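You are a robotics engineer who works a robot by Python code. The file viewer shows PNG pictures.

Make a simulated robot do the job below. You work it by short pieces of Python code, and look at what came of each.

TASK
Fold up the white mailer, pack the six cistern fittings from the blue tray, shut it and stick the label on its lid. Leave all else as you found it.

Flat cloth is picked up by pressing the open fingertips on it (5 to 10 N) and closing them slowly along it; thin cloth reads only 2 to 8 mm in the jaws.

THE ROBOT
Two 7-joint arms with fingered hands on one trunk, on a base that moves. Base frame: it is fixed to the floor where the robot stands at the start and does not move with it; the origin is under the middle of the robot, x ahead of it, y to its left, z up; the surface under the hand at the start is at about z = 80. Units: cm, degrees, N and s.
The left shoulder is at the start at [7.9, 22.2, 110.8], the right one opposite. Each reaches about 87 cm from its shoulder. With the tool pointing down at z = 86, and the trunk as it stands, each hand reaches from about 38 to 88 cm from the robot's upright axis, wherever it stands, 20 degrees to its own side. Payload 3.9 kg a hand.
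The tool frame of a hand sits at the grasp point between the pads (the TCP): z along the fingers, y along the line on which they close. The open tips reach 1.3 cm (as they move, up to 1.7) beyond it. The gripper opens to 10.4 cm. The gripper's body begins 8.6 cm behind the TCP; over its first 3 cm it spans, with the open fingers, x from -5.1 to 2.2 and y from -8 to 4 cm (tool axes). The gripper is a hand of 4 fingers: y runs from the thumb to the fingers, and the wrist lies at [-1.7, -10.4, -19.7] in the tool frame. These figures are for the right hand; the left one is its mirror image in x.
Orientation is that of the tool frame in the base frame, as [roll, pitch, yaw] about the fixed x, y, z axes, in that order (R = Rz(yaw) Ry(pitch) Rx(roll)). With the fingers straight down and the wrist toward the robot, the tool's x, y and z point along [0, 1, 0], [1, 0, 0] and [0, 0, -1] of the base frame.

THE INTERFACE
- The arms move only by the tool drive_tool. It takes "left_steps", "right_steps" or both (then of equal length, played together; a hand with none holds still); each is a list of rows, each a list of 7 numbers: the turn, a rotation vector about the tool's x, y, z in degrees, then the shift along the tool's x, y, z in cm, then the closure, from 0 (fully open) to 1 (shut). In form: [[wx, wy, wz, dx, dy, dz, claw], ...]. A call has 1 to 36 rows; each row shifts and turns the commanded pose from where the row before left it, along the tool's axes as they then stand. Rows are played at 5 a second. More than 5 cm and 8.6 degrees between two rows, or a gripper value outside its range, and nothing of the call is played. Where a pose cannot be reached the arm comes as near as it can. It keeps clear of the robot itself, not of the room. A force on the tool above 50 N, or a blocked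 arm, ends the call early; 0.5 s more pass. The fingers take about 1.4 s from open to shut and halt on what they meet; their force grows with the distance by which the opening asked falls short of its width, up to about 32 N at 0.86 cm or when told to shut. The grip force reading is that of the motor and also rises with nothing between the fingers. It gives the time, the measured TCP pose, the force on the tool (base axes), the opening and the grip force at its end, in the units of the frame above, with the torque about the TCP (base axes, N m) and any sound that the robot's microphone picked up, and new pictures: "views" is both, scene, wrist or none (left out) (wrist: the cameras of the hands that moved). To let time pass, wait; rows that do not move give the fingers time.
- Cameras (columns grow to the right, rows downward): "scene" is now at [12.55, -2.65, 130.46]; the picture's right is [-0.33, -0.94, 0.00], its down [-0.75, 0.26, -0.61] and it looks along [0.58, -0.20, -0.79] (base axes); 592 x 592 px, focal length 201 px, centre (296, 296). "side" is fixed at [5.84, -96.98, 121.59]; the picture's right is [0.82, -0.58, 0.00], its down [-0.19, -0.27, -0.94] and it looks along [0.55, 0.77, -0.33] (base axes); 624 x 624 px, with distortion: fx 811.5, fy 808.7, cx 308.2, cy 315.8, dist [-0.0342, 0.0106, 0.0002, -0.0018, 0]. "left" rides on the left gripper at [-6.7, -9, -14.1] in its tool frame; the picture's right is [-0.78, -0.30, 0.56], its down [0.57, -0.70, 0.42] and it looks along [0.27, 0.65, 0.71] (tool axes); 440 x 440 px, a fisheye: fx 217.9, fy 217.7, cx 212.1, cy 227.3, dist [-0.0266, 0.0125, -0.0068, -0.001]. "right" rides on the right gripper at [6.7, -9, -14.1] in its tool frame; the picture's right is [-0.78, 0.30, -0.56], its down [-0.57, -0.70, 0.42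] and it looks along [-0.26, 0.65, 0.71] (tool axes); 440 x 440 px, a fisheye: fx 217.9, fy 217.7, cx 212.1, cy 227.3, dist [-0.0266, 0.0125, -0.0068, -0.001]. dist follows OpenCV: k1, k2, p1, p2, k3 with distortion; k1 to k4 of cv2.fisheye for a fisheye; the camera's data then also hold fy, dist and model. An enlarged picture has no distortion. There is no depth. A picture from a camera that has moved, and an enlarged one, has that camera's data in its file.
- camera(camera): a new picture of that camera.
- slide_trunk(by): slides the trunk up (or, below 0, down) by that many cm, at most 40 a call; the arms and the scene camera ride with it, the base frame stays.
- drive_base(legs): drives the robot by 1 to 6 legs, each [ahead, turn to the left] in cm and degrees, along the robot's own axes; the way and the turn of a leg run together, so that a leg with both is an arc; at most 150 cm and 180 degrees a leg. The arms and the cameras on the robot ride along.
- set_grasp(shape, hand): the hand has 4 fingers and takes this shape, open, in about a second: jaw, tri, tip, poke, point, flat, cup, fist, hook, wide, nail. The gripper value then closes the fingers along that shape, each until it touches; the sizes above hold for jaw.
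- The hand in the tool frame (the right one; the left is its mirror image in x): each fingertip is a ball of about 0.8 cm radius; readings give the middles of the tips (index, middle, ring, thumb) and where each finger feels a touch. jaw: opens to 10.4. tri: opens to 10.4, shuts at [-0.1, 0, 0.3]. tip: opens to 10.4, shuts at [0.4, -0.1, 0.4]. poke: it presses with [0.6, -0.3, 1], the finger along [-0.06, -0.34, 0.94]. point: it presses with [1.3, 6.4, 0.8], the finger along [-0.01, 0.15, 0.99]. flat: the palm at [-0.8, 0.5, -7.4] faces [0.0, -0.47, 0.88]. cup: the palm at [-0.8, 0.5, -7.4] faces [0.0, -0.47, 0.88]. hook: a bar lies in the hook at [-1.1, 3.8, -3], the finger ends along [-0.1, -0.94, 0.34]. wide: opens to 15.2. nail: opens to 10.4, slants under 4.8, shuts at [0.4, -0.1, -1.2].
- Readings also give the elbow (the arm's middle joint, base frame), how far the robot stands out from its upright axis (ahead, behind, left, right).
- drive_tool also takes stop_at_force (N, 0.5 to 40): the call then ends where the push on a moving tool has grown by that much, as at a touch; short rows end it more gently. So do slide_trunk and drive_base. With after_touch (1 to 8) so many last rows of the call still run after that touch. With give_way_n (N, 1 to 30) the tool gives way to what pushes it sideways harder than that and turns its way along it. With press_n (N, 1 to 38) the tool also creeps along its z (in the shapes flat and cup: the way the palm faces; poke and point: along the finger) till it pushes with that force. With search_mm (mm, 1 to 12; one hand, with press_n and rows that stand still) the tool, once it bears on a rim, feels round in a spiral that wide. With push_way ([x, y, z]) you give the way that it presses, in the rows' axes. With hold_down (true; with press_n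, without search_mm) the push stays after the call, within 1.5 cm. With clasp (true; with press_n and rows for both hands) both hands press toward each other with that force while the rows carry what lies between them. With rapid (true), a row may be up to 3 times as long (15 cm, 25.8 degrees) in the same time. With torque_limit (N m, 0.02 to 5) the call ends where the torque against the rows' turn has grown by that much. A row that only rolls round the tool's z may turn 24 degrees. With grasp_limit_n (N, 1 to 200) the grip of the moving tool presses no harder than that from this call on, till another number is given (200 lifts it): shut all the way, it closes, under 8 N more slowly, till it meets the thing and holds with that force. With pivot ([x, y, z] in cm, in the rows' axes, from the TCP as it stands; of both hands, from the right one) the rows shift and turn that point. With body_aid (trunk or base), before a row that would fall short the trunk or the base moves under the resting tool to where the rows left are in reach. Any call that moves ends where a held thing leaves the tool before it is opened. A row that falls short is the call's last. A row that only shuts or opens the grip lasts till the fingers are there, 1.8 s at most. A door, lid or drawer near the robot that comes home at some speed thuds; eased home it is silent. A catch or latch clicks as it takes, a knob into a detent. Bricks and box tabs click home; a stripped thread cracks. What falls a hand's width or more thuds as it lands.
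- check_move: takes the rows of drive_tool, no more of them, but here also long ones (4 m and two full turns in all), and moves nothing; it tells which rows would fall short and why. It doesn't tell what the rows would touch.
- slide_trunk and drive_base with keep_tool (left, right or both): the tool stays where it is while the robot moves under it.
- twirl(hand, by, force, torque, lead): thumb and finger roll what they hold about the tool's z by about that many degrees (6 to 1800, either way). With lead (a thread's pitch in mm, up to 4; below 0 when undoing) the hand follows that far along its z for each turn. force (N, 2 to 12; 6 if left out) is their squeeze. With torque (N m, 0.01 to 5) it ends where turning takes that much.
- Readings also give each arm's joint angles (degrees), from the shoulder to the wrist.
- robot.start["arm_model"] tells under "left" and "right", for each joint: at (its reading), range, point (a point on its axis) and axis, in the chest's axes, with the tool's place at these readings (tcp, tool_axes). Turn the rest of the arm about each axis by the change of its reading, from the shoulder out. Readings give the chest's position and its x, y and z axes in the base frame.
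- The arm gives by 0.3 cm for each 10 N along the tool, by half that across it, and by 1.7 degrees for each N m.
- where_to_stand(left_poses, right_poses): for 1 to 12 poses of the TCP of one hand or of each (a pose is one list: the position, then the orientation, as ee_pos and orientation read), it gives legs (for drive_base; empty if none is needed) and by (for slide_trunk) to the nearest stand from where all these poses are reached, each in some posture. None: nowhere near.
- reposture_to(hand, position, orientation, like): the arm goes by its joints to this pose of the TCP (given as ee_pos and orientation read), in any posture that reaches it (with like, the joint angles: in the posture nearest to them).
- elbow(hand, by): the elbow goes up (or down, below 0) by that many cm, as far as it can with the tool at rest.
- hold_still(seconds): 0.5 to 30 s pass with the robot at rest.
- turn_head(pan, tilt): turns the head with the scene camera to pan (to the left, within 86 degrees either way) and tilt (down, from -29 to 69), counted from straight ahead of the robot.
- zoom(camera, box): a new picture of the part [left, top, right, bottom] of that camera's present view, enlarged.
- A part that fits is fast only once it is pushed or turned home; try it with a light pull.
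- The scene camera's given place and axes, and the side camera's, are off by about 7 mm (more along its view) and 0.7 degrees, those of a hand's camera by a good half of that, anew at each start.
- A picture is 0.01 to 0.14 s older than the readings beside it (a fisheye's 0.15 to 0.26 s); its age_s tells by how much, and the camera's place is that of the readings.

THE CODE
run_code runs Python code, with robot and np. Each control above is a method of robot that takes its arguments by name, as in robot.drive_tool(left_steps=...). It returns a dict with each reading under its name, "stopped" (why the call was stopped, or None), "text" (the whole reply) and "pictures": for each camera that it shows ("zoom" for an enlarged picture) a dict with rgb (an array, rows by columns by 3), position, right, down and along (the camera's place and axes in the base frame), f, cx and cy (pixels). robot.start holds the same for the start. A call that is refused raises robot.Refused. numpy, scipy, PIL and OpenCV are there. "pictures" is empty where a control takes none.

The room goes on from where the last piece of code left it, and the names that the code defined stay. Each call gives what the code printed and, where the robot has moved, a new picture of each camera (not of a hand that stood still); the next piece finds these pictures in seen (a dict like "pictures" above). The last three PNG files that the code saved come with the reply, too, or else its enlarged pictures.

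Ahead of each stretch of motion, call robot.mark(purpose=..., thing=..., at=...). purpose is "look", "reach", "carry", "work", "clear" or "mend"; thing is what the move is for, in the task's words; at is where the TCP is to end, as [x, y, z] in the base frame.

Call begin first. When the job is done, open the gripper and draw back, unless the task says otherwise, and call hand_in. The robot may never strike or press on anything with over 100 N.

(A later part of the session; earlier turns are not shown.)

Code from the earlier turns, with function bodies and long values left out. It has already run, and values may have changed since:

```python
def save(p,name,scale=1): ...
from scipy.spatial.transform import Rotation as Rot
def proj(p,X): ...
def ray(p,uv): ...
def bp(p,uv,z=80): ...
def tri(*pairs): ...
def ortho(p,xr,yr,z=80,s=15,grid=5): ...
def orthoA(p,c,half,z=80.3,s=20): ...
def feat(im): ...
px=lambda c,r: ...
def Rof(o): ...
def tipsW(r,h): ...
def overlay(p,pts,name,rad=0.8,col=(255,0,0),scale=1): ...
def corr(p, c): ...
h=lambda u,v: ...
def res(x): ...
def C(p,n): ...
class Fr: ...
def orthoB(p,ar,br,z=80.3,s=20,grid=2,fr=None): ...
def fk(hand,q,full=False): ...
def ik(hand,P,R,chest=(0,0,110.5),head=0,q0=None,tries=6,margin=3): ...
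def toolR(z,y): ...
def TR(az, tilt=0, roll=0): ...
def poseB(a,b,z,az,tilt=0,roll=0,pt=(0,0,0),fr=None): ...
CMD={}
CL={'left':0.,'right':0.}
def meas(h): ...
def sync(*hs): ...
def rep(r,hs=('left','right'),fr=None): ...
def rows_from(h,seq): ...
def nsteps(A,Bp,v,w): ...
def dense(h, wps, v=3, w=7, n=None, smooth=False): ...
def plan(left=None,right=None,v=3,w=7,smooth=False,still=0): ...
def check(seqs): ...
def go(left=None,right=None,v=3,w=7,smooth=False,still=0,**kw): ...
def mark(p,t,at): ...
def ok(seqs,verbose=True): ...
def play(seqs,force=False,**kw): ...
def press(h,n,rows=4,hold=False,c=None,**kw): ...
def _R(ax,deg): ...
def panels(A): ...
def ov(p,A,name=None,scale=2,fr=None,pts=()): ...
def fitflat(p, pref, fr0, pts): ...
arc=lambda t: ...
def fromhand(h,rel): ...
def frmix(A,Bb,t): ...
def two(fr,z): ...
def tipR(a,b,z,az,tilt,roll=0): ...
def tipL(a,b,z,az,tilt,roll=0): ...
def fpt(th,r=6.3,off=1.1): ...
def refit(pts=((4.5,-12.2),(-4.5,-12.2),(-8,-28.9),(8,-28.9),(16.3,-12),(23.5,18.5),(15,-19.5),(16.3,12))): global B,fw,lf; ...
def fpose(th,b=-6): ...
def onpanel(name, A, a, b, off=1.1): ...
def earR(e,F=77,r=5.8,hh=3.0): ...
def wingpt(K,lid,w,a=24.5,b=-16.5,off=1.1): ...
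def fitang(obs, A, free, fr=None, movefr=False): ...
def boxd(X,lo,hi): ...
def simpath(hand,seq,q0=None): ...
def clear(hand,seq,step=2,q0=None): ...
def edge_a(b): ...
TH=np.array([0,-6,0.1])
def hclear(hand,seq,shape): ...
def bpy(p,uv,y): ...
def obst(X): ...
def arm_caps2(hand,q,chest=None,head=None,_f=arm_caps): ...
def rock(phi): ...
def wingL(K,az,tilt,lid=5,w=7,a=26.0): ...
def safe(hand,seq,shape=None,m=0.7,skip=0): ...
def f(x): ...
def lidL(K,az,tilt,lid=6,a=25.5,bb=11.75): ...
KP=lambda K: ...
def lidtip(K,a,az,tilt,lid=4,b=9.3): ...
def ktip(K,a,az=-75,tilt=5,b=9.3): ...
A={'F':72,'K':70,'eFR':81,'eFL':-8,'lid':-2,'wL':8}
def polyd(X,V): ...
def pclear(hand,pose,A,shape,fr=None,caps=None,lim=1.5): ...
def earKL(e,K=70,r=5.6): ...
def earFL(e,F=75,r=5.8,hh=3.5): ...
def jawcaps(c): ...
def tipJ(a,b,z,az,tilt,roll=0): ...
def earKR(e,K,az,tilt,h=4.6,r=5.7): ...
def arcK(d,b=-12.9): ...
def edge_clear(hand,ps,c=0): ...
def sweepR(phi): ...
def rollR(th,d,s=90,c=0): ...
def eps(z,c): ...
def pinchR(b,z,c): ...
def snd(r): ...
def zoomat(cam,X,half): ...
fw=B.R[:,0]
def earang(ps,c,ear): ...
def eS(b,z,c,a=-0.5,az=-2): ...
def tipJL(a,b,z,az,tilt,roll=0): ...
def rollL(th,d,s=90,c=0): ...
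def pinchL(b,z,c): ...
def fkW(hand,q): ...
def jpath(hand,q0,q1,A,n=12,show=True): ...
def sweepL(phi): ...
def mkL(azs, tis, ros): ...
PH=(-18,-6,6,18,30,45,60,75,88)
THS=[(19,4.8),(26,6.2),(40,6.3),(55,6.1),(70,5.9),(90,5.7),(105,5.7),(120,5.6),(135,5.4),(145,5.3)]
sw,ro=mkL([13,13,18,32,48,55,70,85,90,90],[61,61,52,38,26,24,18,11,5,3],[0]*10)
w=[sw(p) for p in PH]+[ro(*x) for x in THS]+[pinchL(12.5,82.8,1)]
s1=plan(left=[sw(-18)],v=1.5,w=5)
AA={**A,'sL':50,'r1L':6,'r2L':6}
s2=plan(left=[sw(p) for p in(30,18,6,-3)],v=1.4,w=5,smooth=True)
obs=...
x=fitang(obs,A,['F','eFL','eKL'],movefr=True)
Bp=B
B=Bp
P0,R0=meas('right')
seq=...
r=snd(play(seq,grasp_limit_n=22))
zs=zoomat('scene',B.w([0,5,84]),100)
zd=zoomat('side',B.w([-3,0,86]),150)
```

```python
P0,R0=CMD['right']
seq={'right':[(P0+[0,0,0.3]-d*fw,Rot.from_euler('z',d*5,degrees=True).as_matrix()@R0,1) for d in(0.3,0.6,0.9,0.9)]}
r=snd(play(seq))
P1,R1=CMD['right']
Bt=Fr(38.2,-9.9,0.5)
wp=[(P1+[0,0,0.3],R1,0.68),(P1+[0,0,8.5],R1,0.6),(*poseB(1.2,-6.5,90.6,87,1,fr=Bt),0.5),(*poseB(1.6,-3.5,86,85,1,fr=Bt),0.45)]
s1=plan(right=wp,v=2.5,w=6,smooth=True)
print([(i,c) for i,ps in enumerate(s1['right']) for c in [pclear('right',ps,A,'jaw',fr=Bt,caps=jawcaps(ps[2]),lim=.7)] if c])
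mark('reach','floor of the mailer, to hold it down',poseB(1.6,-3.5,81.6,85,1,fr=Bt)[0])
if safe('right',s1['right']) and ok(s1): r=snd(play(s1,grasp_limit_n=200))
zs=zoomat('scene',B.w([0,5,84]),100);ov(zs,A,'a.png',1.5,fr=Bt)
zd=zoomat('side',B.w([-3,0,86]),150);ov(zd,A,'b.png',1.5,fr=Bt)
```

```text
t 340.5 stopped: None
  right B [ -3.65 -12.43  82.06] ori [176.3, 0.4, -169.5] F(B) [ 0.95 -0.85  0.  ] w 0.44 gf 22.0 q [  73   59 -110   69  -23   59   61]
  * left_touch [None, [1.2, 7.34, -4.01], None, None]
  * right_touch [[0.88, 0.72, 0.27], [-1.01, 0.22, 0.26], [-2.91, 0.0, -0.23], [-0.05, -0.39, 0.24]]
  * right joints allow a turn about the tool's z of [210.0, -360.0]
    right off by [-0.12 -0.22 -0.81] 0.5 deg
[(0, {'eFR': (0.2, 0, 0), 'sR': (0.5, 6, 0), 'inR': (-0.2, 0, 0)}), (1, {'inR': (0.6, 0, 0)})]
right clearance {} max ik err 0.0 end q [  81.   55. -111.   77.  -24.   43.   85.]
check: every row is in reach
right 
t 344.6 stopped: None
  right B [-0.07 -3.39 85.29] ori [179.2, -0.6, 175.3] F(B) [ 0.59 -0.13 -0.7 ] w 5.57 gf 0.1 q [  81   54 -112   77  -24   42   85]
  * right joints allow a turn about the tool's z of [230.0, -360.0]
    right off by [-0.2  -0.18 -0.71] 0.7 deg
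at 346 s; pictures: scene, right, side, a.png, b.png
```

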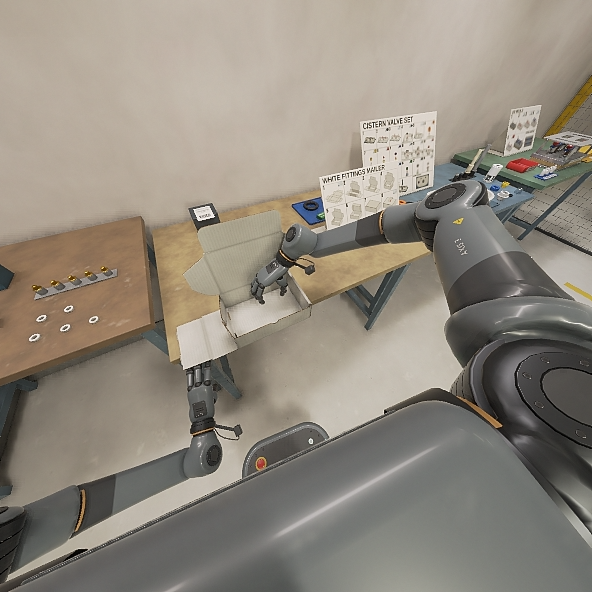

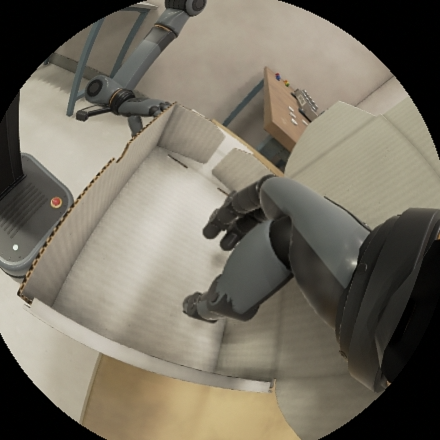

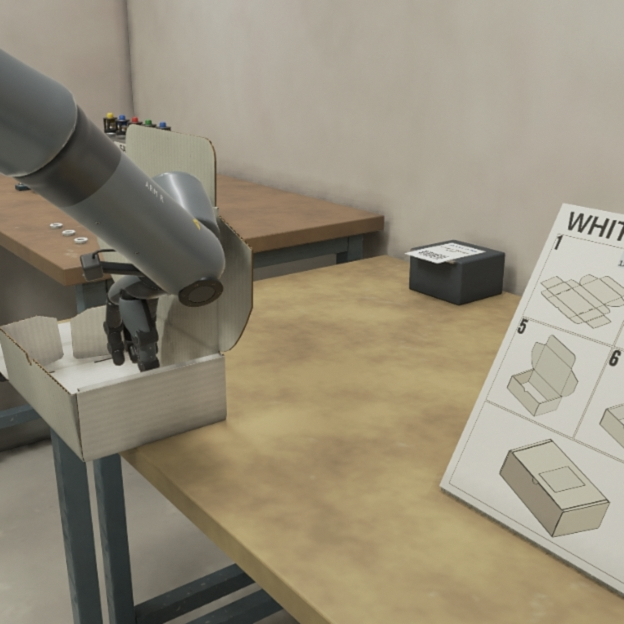

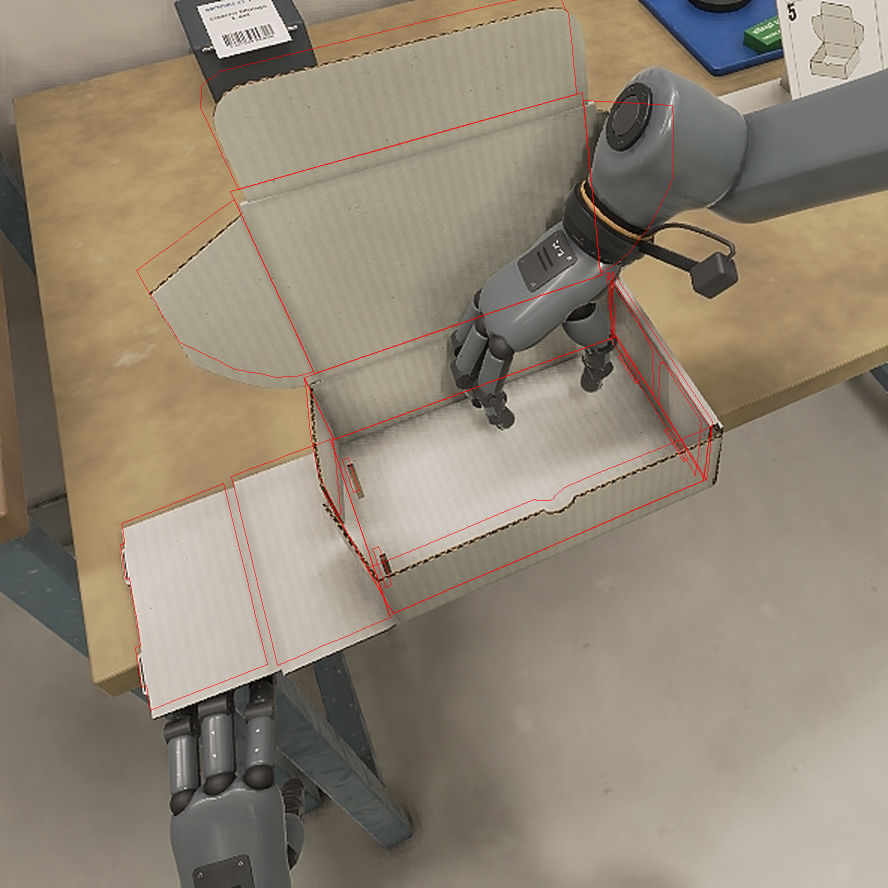

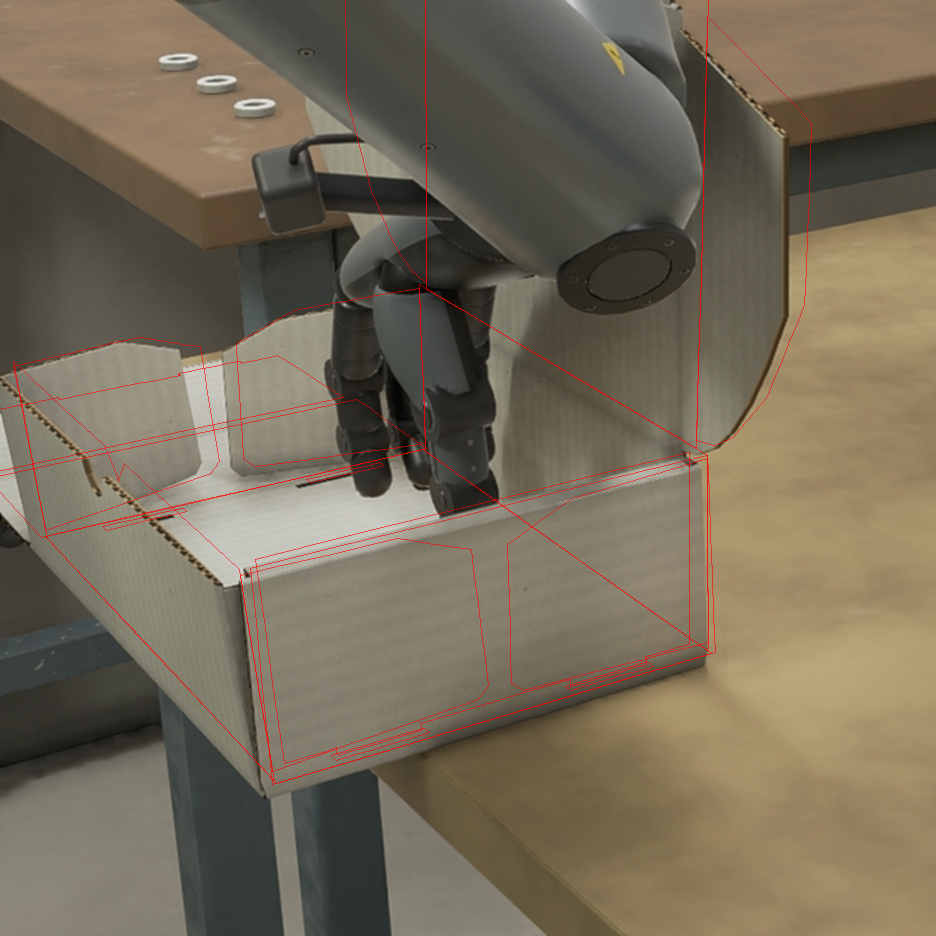

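```python
obs=[(zd,'sR',0,(265,795),1.5),(zd,'sR',3,(703,663),1.5),(zd,'F',1,(222,586),1.5),(zd,'eFL',3,(179,349),1.5),(zd,'eKL',3,(222,350),1.5),(zd,'slotL1',0,(299,487),1.5),
     (zs,'F',5,(379,580),1.5),(zs,'inL',1,(153,717),1.5),(zs,'inL',10,(124,526),1.5),(zs,'sL',2,(232,485),1.5),(zs,'sL',1,(284,673),1.5),(zs,'F',1,(720,437),1.5)]
x=fitang(obs,A,['F','eFL','eKL'],movefr=True)
B=Fr(*x[-3:]);fw=B.R[:,0];lf=B.R[:,1];A.update(F=x[0],eFL=x[1],eKL=x[2],K=87,lid=1,wL=6)
print([round(edge_a(b),2) for b in(-13,0,13,23,29)])
sync('right');print(B.l(CMD['right'][0]))
h=poseB(2.0,-3.4,82.1,85,1)
print(pclear('right',h,A,'jaw',caps=jawcaps(.45),lim=2))
r=snd(go(right=[(*h,0.45)],v=1.6))
r=snd(press('right',26,rows=5,hold=True))
rep(r,('left',));print(B.l(tipsW(r,'left')))
```

```text
{'F': np.float64(83.9), 'eFL': np.float64(82.2), 'eKL': np.float64(81.8)} [ 37.65 -10.1    0.79] res 0.39
[np.float64(-2.8), np.float64(-2.96), np.float64(-3.12), np.float64(-3.25), np.float64(-3.32)]
[ 1.94 -3.51 85.29]
{'base': (0.5, 10, 0), 'K': (1.5, 4, 0), 'lid': (1.4, 8, 0)}
t 349.0 stopped: None
  right B [ 2.03 -3.47 82.03] ori [178.9, 0.2, 175.9] F(B) [-0.71 -0.39 -0.2 ] w 5.57 gf 0.1 q [  77   52 -111   74  -24   41   82]
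  * right joints allow a turn about the tool's z of [220.0, -360.0]
    right off by [ 0.03 -0.07 -0.07] 0.2 deg
t 350.7 stopped: None
  right B [ 2.07 -3.29 81.58] ori [179.9, 0.5, 175.6] F(B) [-2.99  0.54 25.8 ] w 5.85 gf 0.1 q [  76   50 -111   72  -24   41   82]
  * left_mean force [0.06, 0.09, 0.0]
  * right_mean force [-1.6, -0.05, 16.17]
  * right_still pressing with 26
  * right_touch [[1.48, 3.73, 1.13], [-0.97, 3.55, 1.34], None, [0.34, -4.41, 1.22]]
  * right joints allow a turn about the tool's z of [220.0, -360.0]
t 350.7 stopped: None
  left B [-8.58 24.03 71.89] ori [118.8, -0.2, 79.9] F(B) [ 0.69 -0.71  0.2 ] w 9.5 gf 0.1 q [ 21  45 -98  77 -80 -89 148]
  * left_mean force [0.06, 0.09, 0.0]
  * right_mean force [-1.6, -0.05, 16.17]
  * right_still pressing with 26
  * right_touch [[1.48, 3.73, 1.13], [-0.97, 3.55, 1.34], None, [0.34, -4.41, 1.22]]
  * right joints allow a turn about the tool's z of [220.0, -360.0]
[[ -5.75  22.22  76.9 ]
 [ -5.19  24.49  76.95]
 [ -4.97  26.9   77.08]
 [-11.32  24.51  66.53]]
at 351 s; pictures: scene, right, side
```

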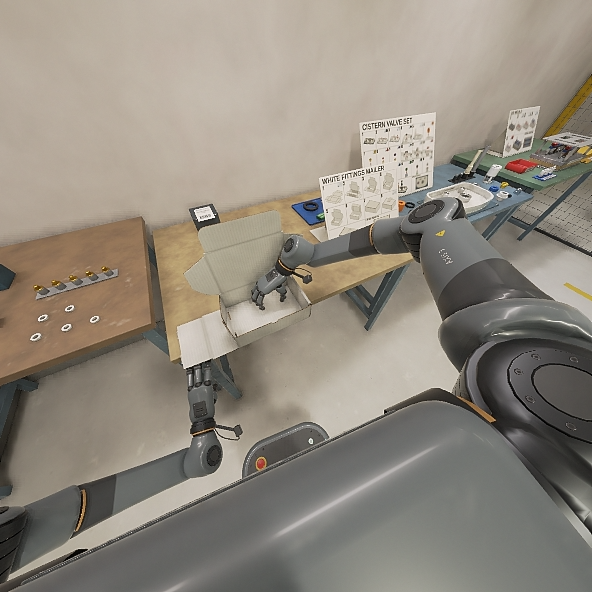

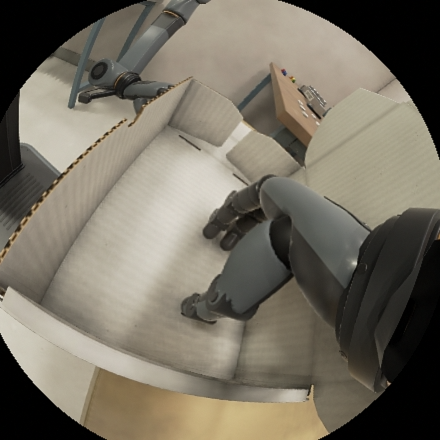

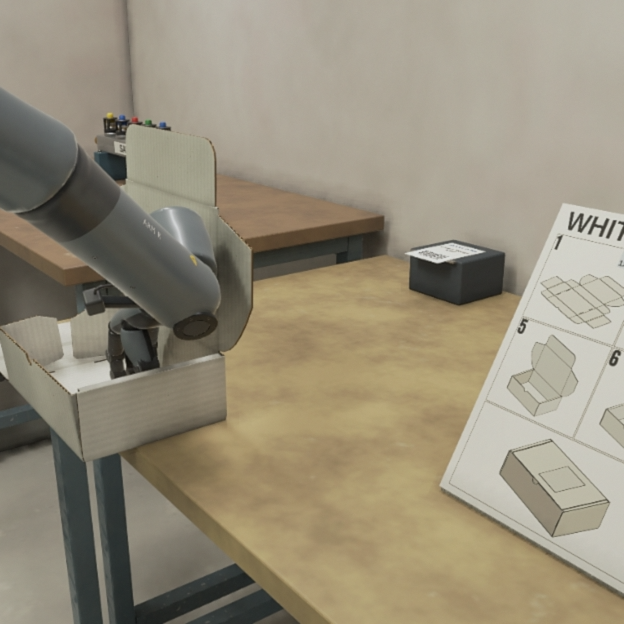

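```python
def mkL(azs,tis):
    ks=[-18,6,30,60,88]
    def sw(phi):
        R=np.interp(phi,[0,50],[10.2,11.5]);a=np.interp(phi,[-20,6,25,70,95],[-5.9,-5.9,-5.2,-4.4,-3.4]);t=np.radians(phi)
        return (*tipJL(a,12.8+R*np.cos(t),80.25+R*np.sin(t),-np.interp(phi,ks,azs[:5]),np.interp(phi,ks,tis[:5])),0)
    kt=[15,26,55,90,120,145]
    def ro(th,d):
        p=onpanel('inL',{'sL':90,'r1L':th/2,'r2L':th/2},-2.4,21.35+d,1.0)
        return (*tipJL(*p,-np.interp(th,kt,azs[4:]),np.interp(th,kt,tis[4:])),0)
    return sw,ro
sw,ro=mkL([15,15,19,32,48,55,70,85,90,90],[61,61,54,39,26,24,18,11,5,3])
w=[sw(p) for p in PH[1:]]+[ro(*x) for x in THS]+[pinchL(12.5,82.8,1)]
g=ok(plan(left=w,v=3,w=8));print([edge_clear('left',sw(p)) for p in PH])
if g:
    s2=plan(left=[sw(p) for p in(-6,6,18,30,45)],v=1.3,w=5,smooth=True)
    mark('work','left side wall of the mailer',s2['left'][-1][0])
    r=snd(play(s2,stop_at_force=7))
AA={**A,'sL':48,'r1L':6,'r2L':6}
zs=zoomat('scene',B.w([0,14,84]),70);ov(zs,AA,'a.png',1.5)
```

```text
check: every row is in reach
left 
[0.7, 0.7, 1.4, 3.0, 5.0, 7.5, 8.1, 8.5, 8.6]
t 359.4 stopped: None
  left B [-7.97 23.8  84.24] ori [133.2, -0.2, 65.6] F(B) [-0.39  0.51 -0.5 ] w 10.03 gf 0.0 q [  34   76 -100  116  -77  -64  141]
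  * left_touch [[-1.91, 5.14, -3.62], None, None, None]
  * right_still pressing with 26
  * right_touch [[1.41, 3.4, 1.25], [-0.86, 3.48, 1.31], None, [0.43, -4.19, 1.26]]
  * left joints allow a turn about the tool's z of [130.0, -170.0]
    left off by [ 0.19  0.05 -0.08] 0.5 deg
at 359 s; pictures: scene, right, left, side, a.png
```

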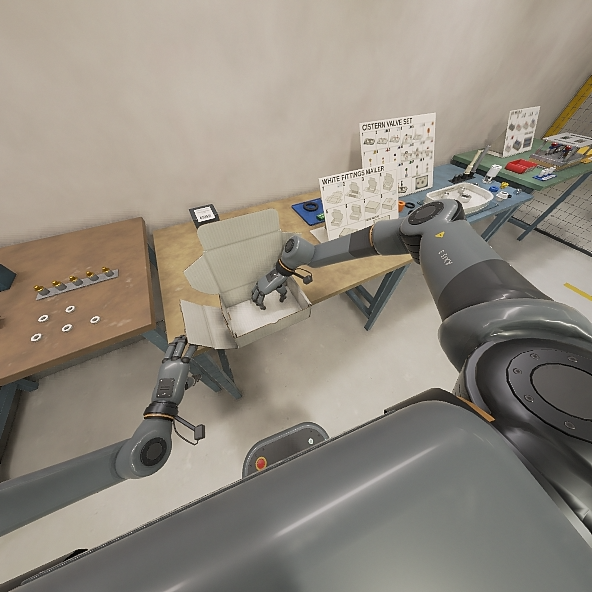

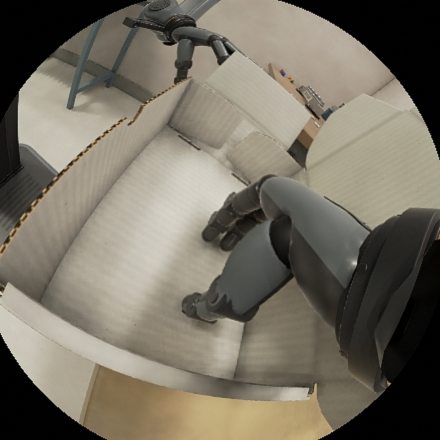

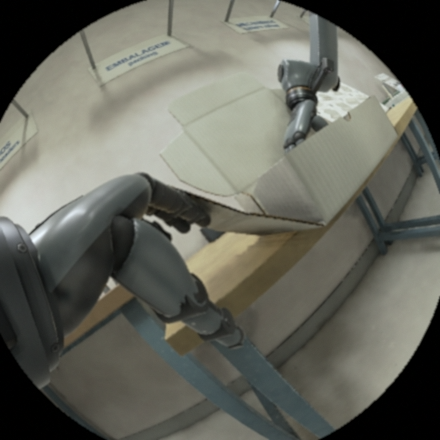

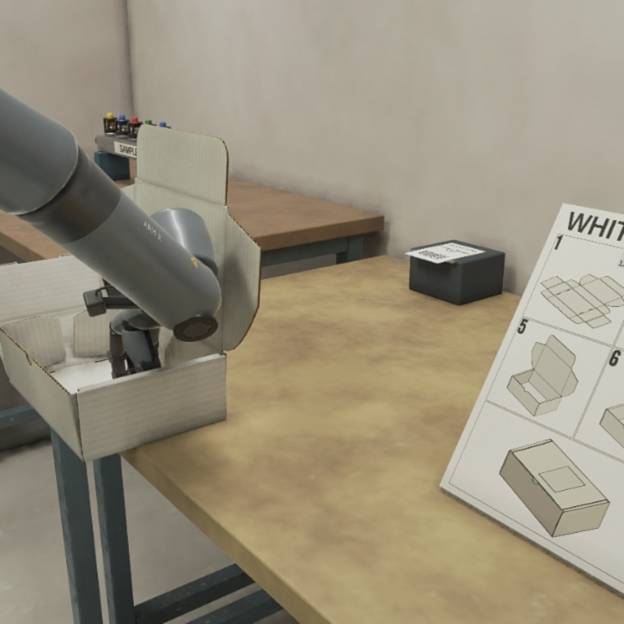

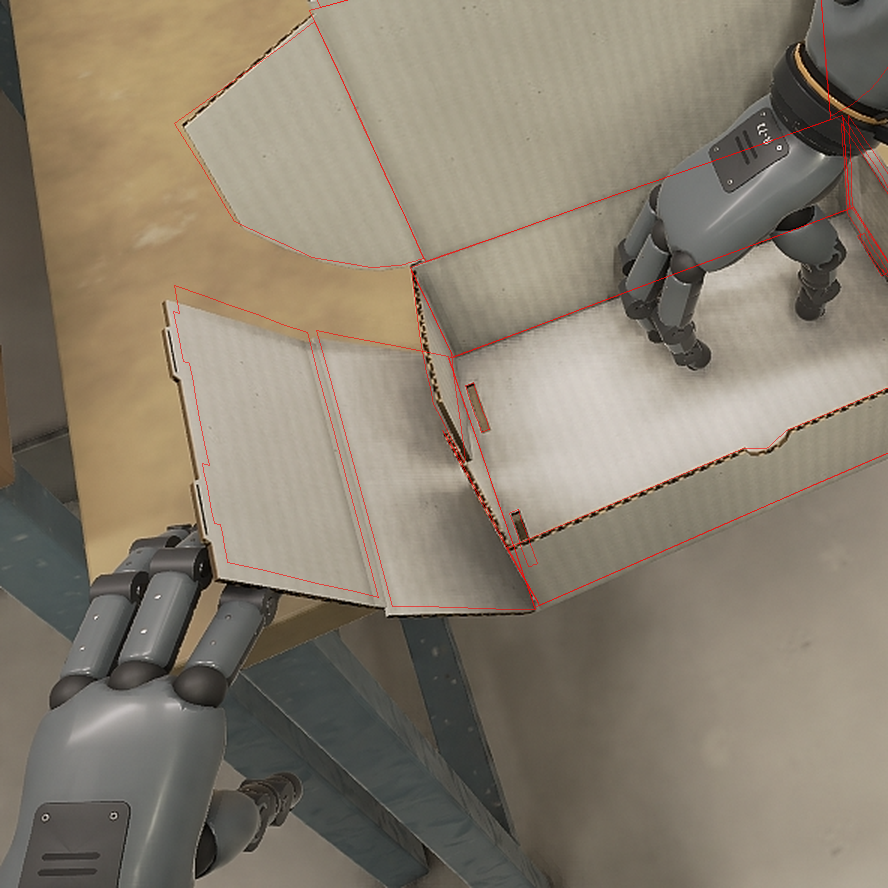

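```python
s2=plan(left=[sw(p) for p in(60,75,88)]+[ro(*x) for x in THS[:6]],v=1.1,w=4.5,smooth=True)
if safe('left',s2['left']) and ok(s2):
    mark('work','left side wall of the mailer, rolled over',s2['left'][-1][0])
    r=snd(play(s2))
AA={**A,'sL':90,'r1L':45,'r2L':45,'eFL':92,'eKL':92}
zs=zoomat('scene',B.w([0,10,84]),70);ov(zs,AA,'a.png',1.5)
pr=C(robot.camera(camera='right')['pictures']['right'],'right');ov(pr,AA,'c.png',2)
```

```text
left clearance {} max ik err 0.0 end q [ 62.  66. -86.  98. -47.  29. 111.]
check: every row is in reach
left 
t 363.8 stopped: None
  left B [-1.49 12.64 88.78] ori [169.1, 0.2, 5.7] F(B) [1.7  0.18 1.5 ] w 10.31 gf 0.0 q [ 59  65 -81  97 -52  32 113]
  * left_touch [None, [0.93, 6.29, 1.19], None, None]
  * right_still pressing with 26
  * right_touch [[1.43, 3.43, 1.35], [-0.9, 3.43, 1.33], None, [0.54, -4.21, 1.13]]
  * left joints allow a turn about the tool's z of [360.0, -20.0]
    left off by [ 0.22  0.15 -0.07] 0.2 deg
at 364 s; pictures: scene, left, side, a.png, c.png
```

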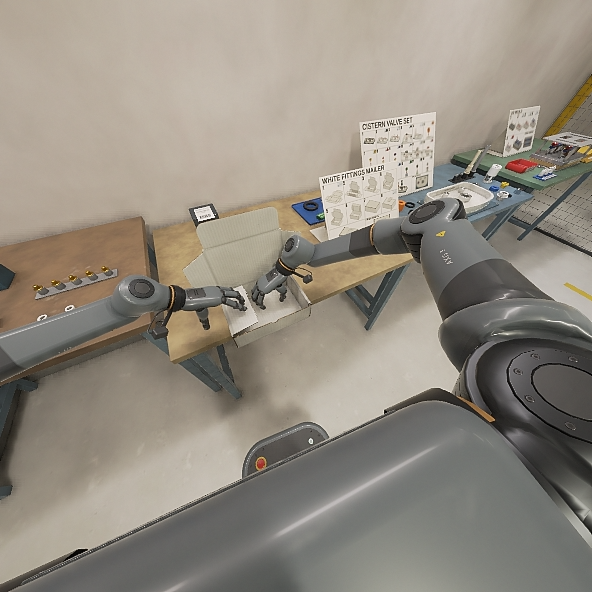

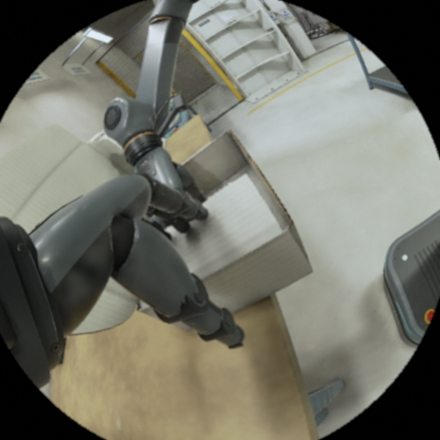

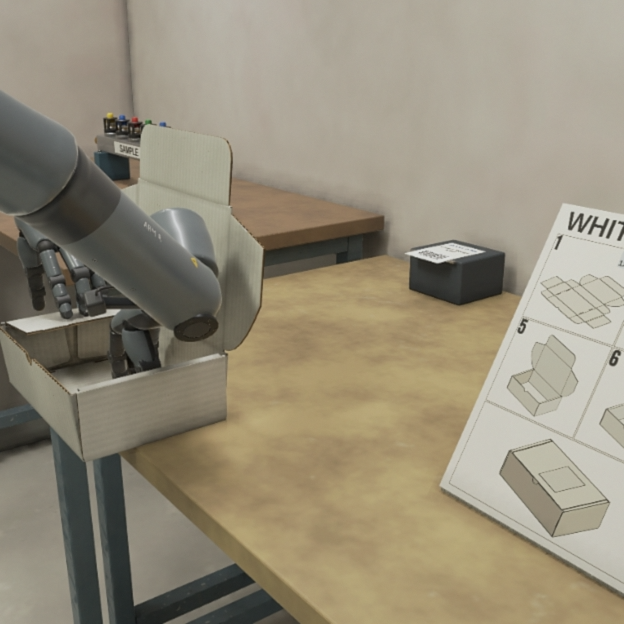

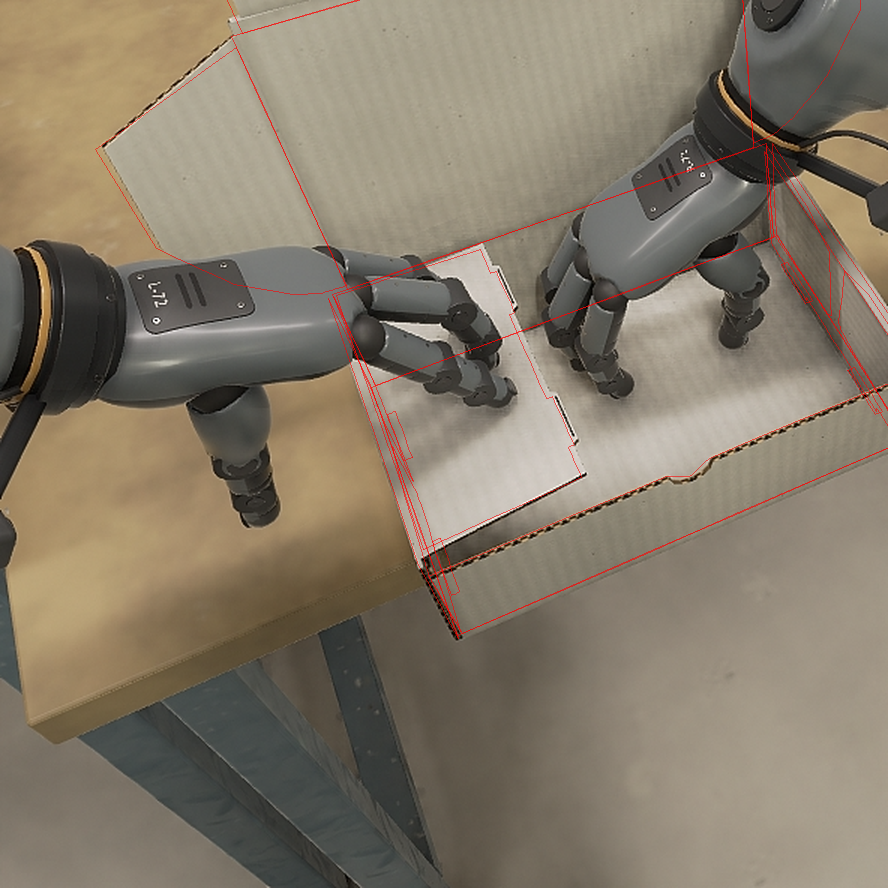

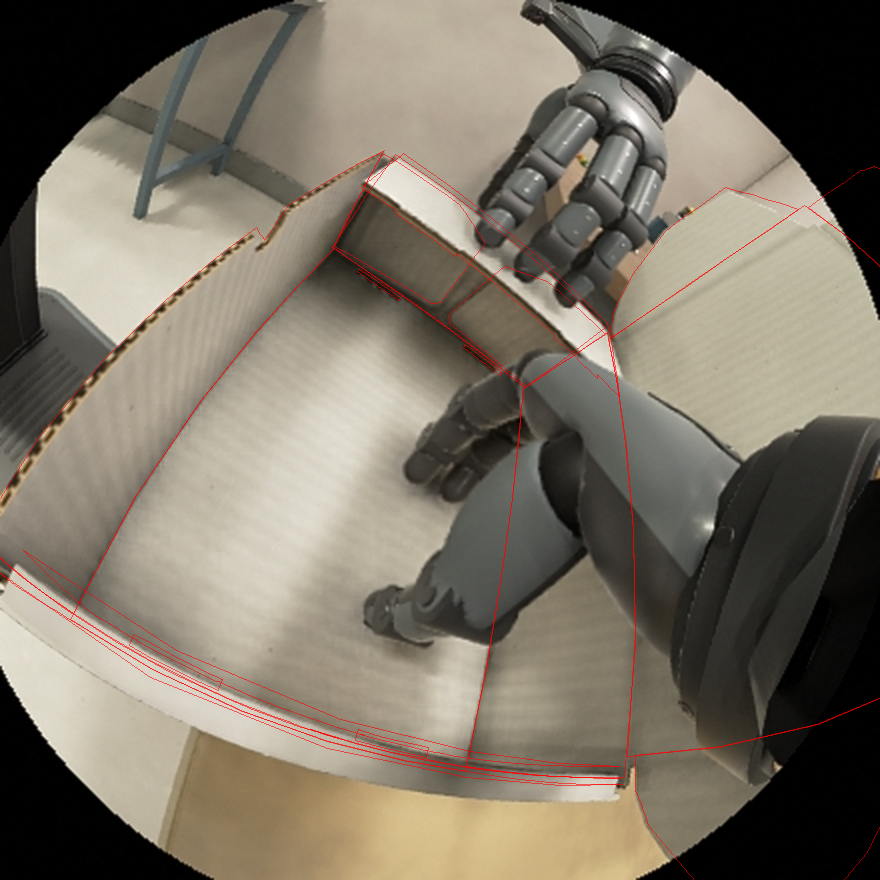

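```python
s2=plan(left=[ro(*x) for x in THS[6:]],v=0.9,w=4,smooth=True)
pin=[pinchL(13.9,84.3,0.12),pinchL(13.7,84.0,0.26),pinchL(13.45,83.7,0.4),pinchL(13.2,83.45,0.54),pinchL(12.95,83.25,0.66),pinchL(12.75,83.1,0.78),pinchL(12.6,82.95,0.88),pinchL(12.5,82.85,1)]+[pinchL(12.45,82.75,1)]*8
s2['left']+=pin
if safe('left',s2['left']) and ok(s2):
    mark('work','tabs of the left side wall',pin[-1][0])
    r=snd(play(s2,grasp_limit_n=40));print(r['left_fingertips'])
zs=zoomat('scene',B.w([0,10,84]),50);save(zs,'a.png',1.5)
zr=robot.zoom(camera='right',box=[150,70,310,230])['pictures']['zoom'];save(zr,'b.png',2)
```

```text
left clearance {'brown': (7.3, 'wrist', 14)} max ik err 0.0 end q [ 62.  56. -88.  87. -58.  36. 114.]
check: every row is in reach
left 
t 368.4 stopped: None
  left B [-1.01 12.37 82.78] ori [177.8, 0.2, 0.7] F(B) [ 0.59 -0.91  2.1 ] w 8.91 gf 4.9 q [ 62  56 -88  86 -57  36 113]
  * left_mean force [-0.25, -1.17, 1.44]
  * left_touch [[-1.06, 3.94, 0.93], None, None, None]
  * right_mean force [-1.2, -1.49, 26.01]
  * right_still pressing with 26
  * right_touch [[1.41, 3.38, 1.31], [-0.88, 3.48, 1.32], None, [0.54, -4.22, 1.18]]
  * left joints allow a turn about the tool's z of [360.0, -20.0]
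    left off by [ 0.19 -0.08  0.03] 0.3 deg
[[-1.08, 4.54, 0.64], [1.07, 5.25, 0.36], [3.4, 4.69, 0.04], [-0.07, -4.56, 0.38]]
at 370 s; pictures: scene, left, side, a.png, b.png
```

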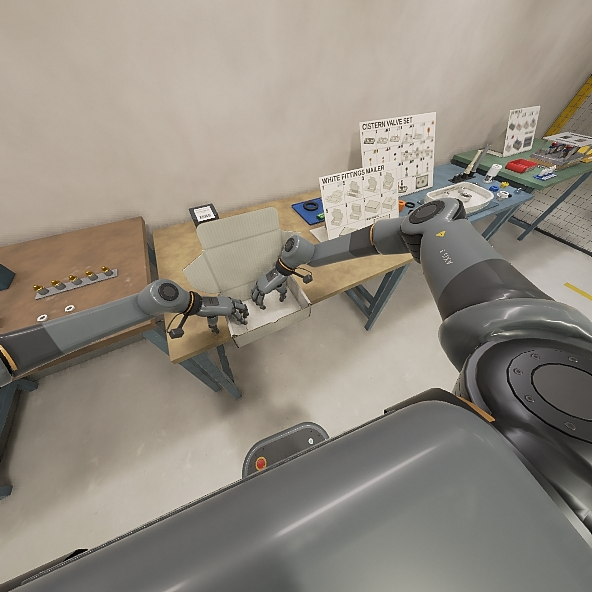

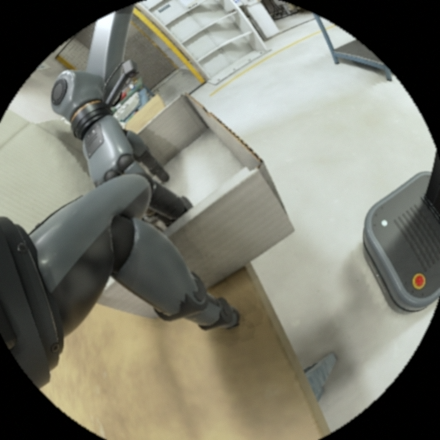

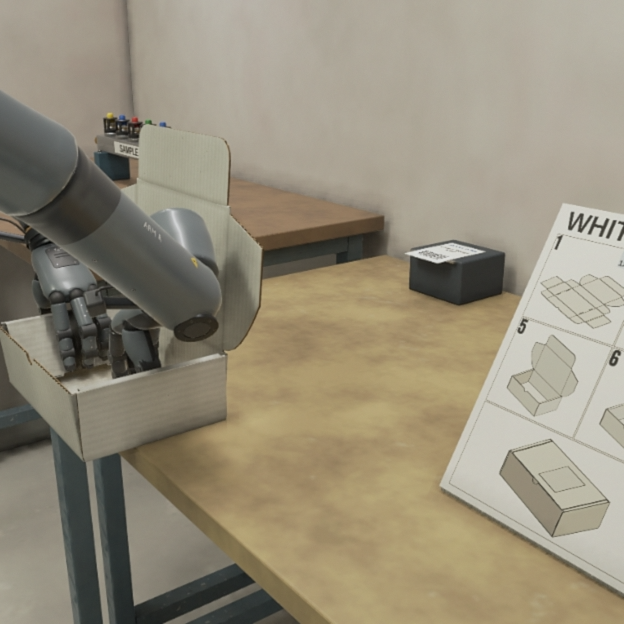

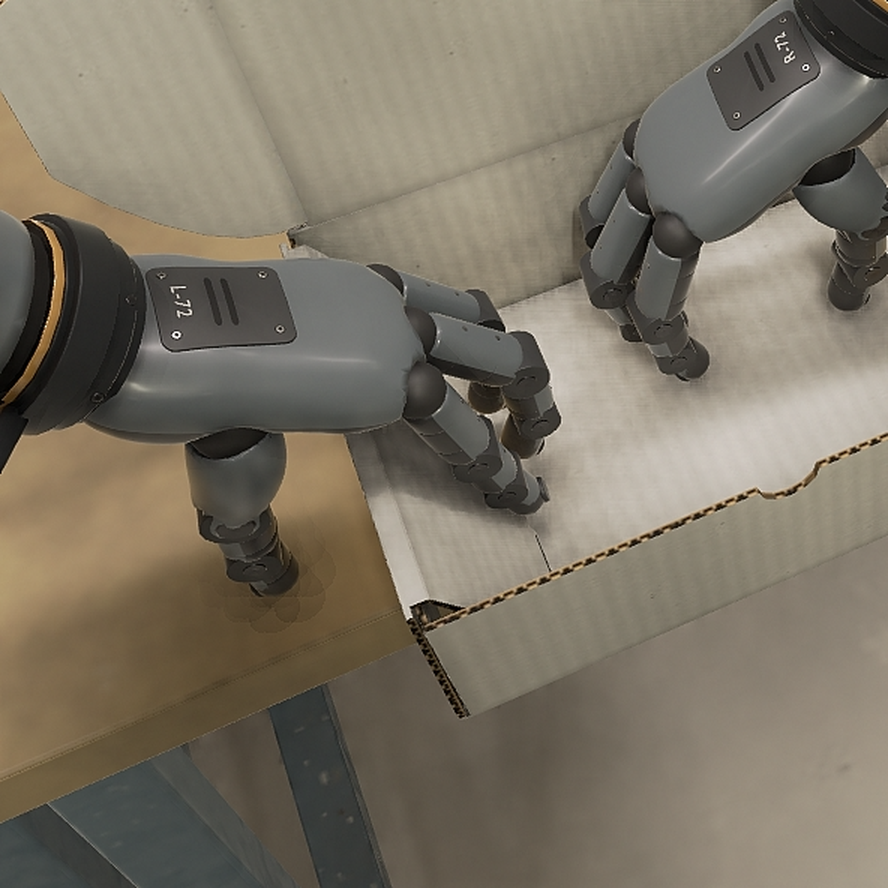

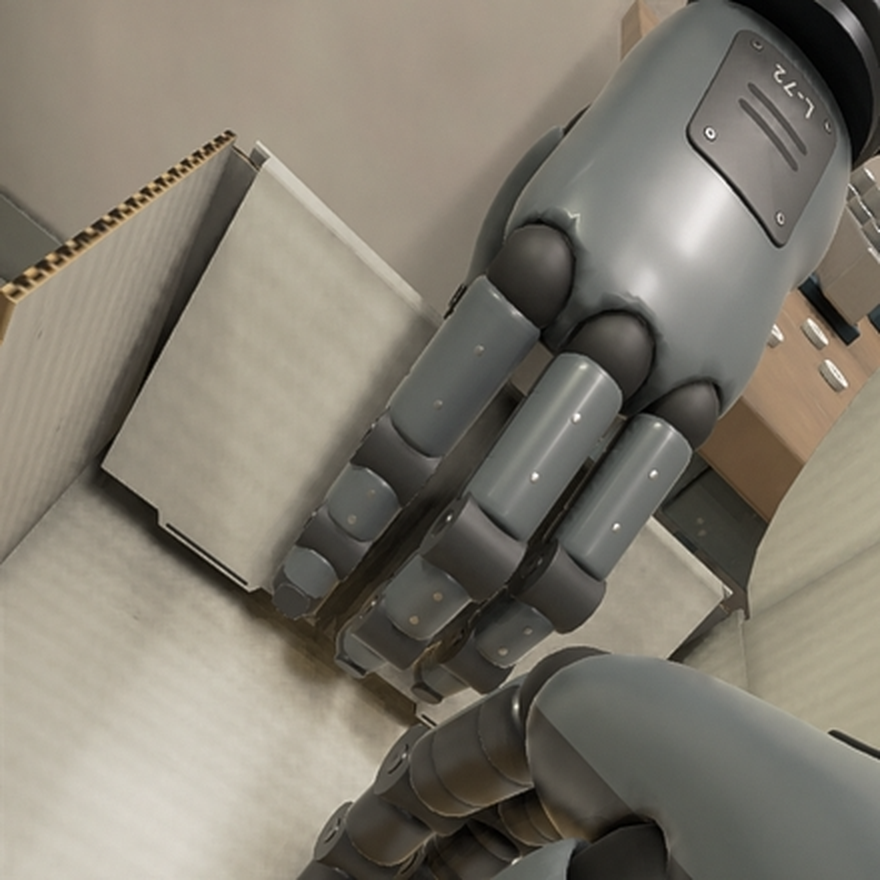

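```python
for k in range(2):
    r=snd(play({'left':[pinchL(12.45,82.75,1)]*7}));print(r['left_fingertips'])
    if r['left_grip_width']<1.3: break
zs=zoomat('scene',B.w([0,10,84]),50);save(zs,'a.png',1.5)
```

```text
t 373.9 stopped: None
  left B [-1.11 12.42 82.64] ori [178.0, 0.2, 0.7] F(B) [-0.45 -3.79 -0.8 ] w 3.65 gf 12.1 q [ 62  56 -88  86 -57  36 114]
  * left_mean force [-0.15, -2.55, -0.5]
  * left_touch [[-0.92, 2.1, 0.52], [1.11, 2.16, 0.54], None, None]
  * right_mean force [-1.56, -1.46, 26.72]
  * right_still pressing with 26
  * right_touch [[1.37, 3.46, 1.36], [-0.91, 3.51, 1.41], None, [0.5, -4.17, 1.15]]
  * left joints allow a turn about the tool's z of [360.0, -20.0]
    left off by [ 0.09 -0.03 -0.11] 0.2 deg
[[-0.9, 2.74, 0.36], [1.03, 2.81, 0.29], [3.18, 3.56, -0.05], [-0.1, -1.65, 0.07]]
t 376.0 stopped: None
  left B [-0.8  12.77 82.61] ori [178.1, 0.1, 0.8] F(B) [-2.36  3.03  1.2 ] w 1.52 gf 29.1 q [ 62  56 -88  86 -57  36 113]
  * left_mean force [-1.22, -1.1, 0.0]
  * left_touch [[-0.8, 0.95, 0.29], [1.09, 0.98, 0.25], None, [-0.03, -0.08, 0.05]]
  * right_mean force [-1.45, -1.95, 26.37]
  * right_still pressing with 26
  * right_touch [[1.37, 3.33, 1.33], [-0.85, 3.36, 1.35], None, [0.46, -4.24, 1.16]]
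  * left joints allow a turn about the tool's z of [360.0, -20.0]
    left off by [ 0.4   0.32 -0.14] 0.1 deg
[[-0.75, 1.42, 0.31], [1.1, 1.48, 0.33], [3.07, 1.75, -0.1], [-0.19, -0.59, -0.05]]
at 376 s; pictures: scene, left, side, a.png
```

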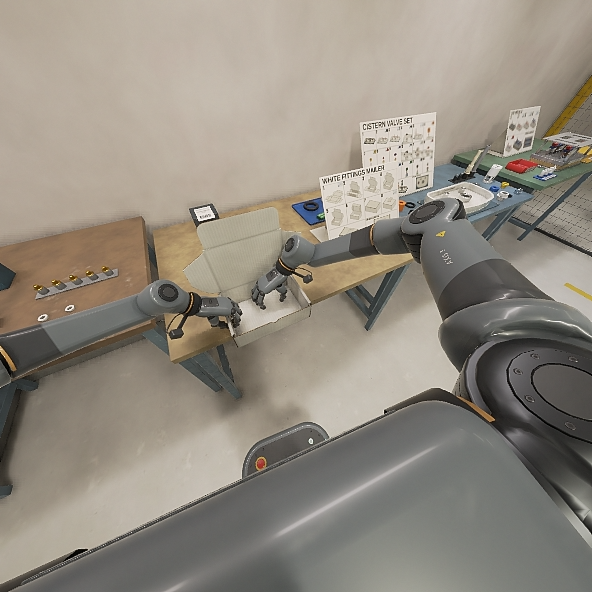

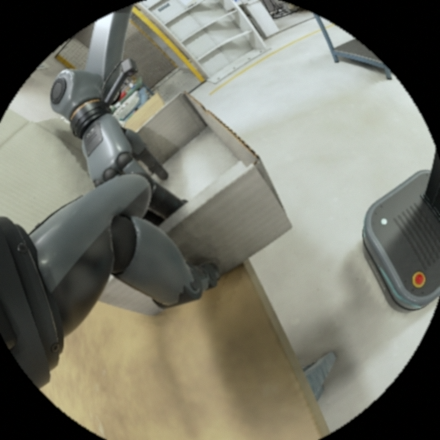

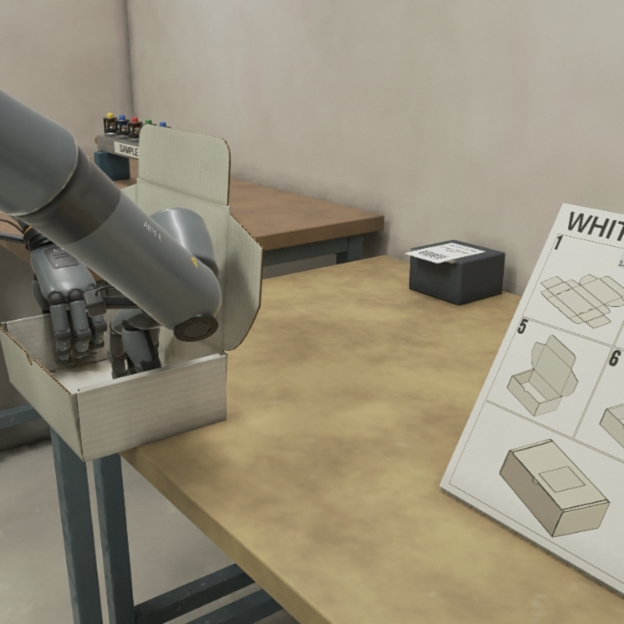

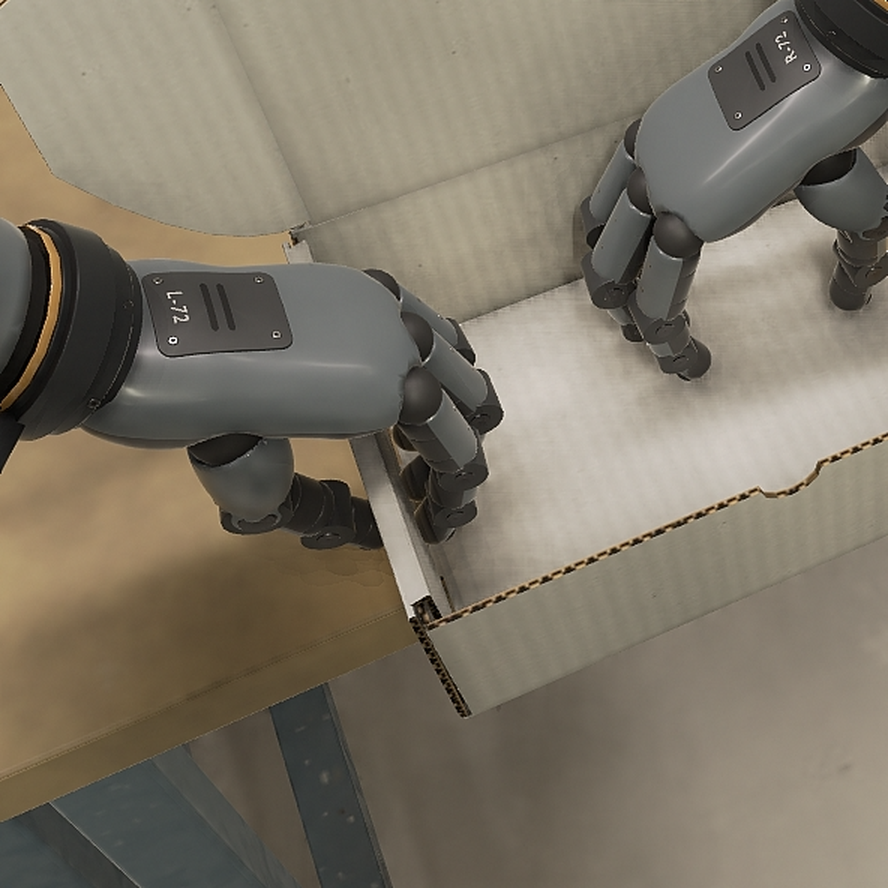

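```python
r=snd(press('left',16,rows=8));print(r['left_fingertips'])
if 'heard' not in r or r['heard'].count('click')<2:
    r=snd(robot.drive_tool(left_steps=[[0,0,0,0,0,-0.15,0.9],[0,0,0,0,0,-0.2,0.82],[0,0,0,0,0,-0.1,0.76],[0,0,0,0,0,0,0.72],[0,0,0,0,0,0,0.72]]));rep(r,('left',));CL['left']=0.72;sync('left');print(r['left_fingertips'])
zs=zoomat('scene',B.w([0,10,84]),50);save(zs,'a.png',1.5)
zr=robot.zoom(camera='right',box=[150,70,310,230])['pictures']['zoom'];save(zr,'b.png',2)
```

```text
t 377.8 stopped: None
  left B [-1.03 12.54 82.56] ori [177.8, -0.2, 0.8] F(B) [-3.5   7.65 15.3 ] w 1.15 gf 32.2 q [ 62  56 -88  86 -57  36 113]
  * left_mean force [-3.38, 6.8, 13.69]
  * left_touch [[-0.79, 0.82, 0.3], [1.19, 0.86, 0.21], [3.02, 0.93, -0.07], [0.01, -0.11, 0.04]]
  * right_mean force [0.69, -2.66, 24.96]
  * right_still pressing with 26
  * right_touch [[1.41, 3.35, 1.26], [-0.71, 3.43, 1.23], None, [0.38, -4.19, 1.2]]
  * left joints allow a turn about the tool's z of [360.0, -20.0]
[[-0.81, 1.29, 0.32], [1.1, 1.43, 0.27], [3.14, 1.53, -0.09], [-0.02, -0.62, -0.03]]
t 379.2 stopped: None
  left B [-1.   12.52 82.22] ori [178.1, 0.0, 0.7] F(B) [ 0.1 -0.  -0.3] w 3.09 gf 0.1 q [ 62  56 -88  86 -57  36 113]
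  * left_mean force [0.0, -0.12, -0.28]
  * right_mean force [-0.67, -0.92, 26.2]
  * right_still pressing with 26
  * right_touch [[1.36, 3.42, 1.26], [-0.81, 3.52, 1.3], None, [0.37, -4.12, 1.18]]
  * left joints allow a turn about the tool's z of [360.0, -20.0]
[[-0.92, 2.29, 0.37], [1.16, 2.35, 0.43], [3.05, 2.19, 0.09], [-0.09, -2.41, 0.23]]
at 379 s; pictures: scene, left, side, a.png, b.png
```

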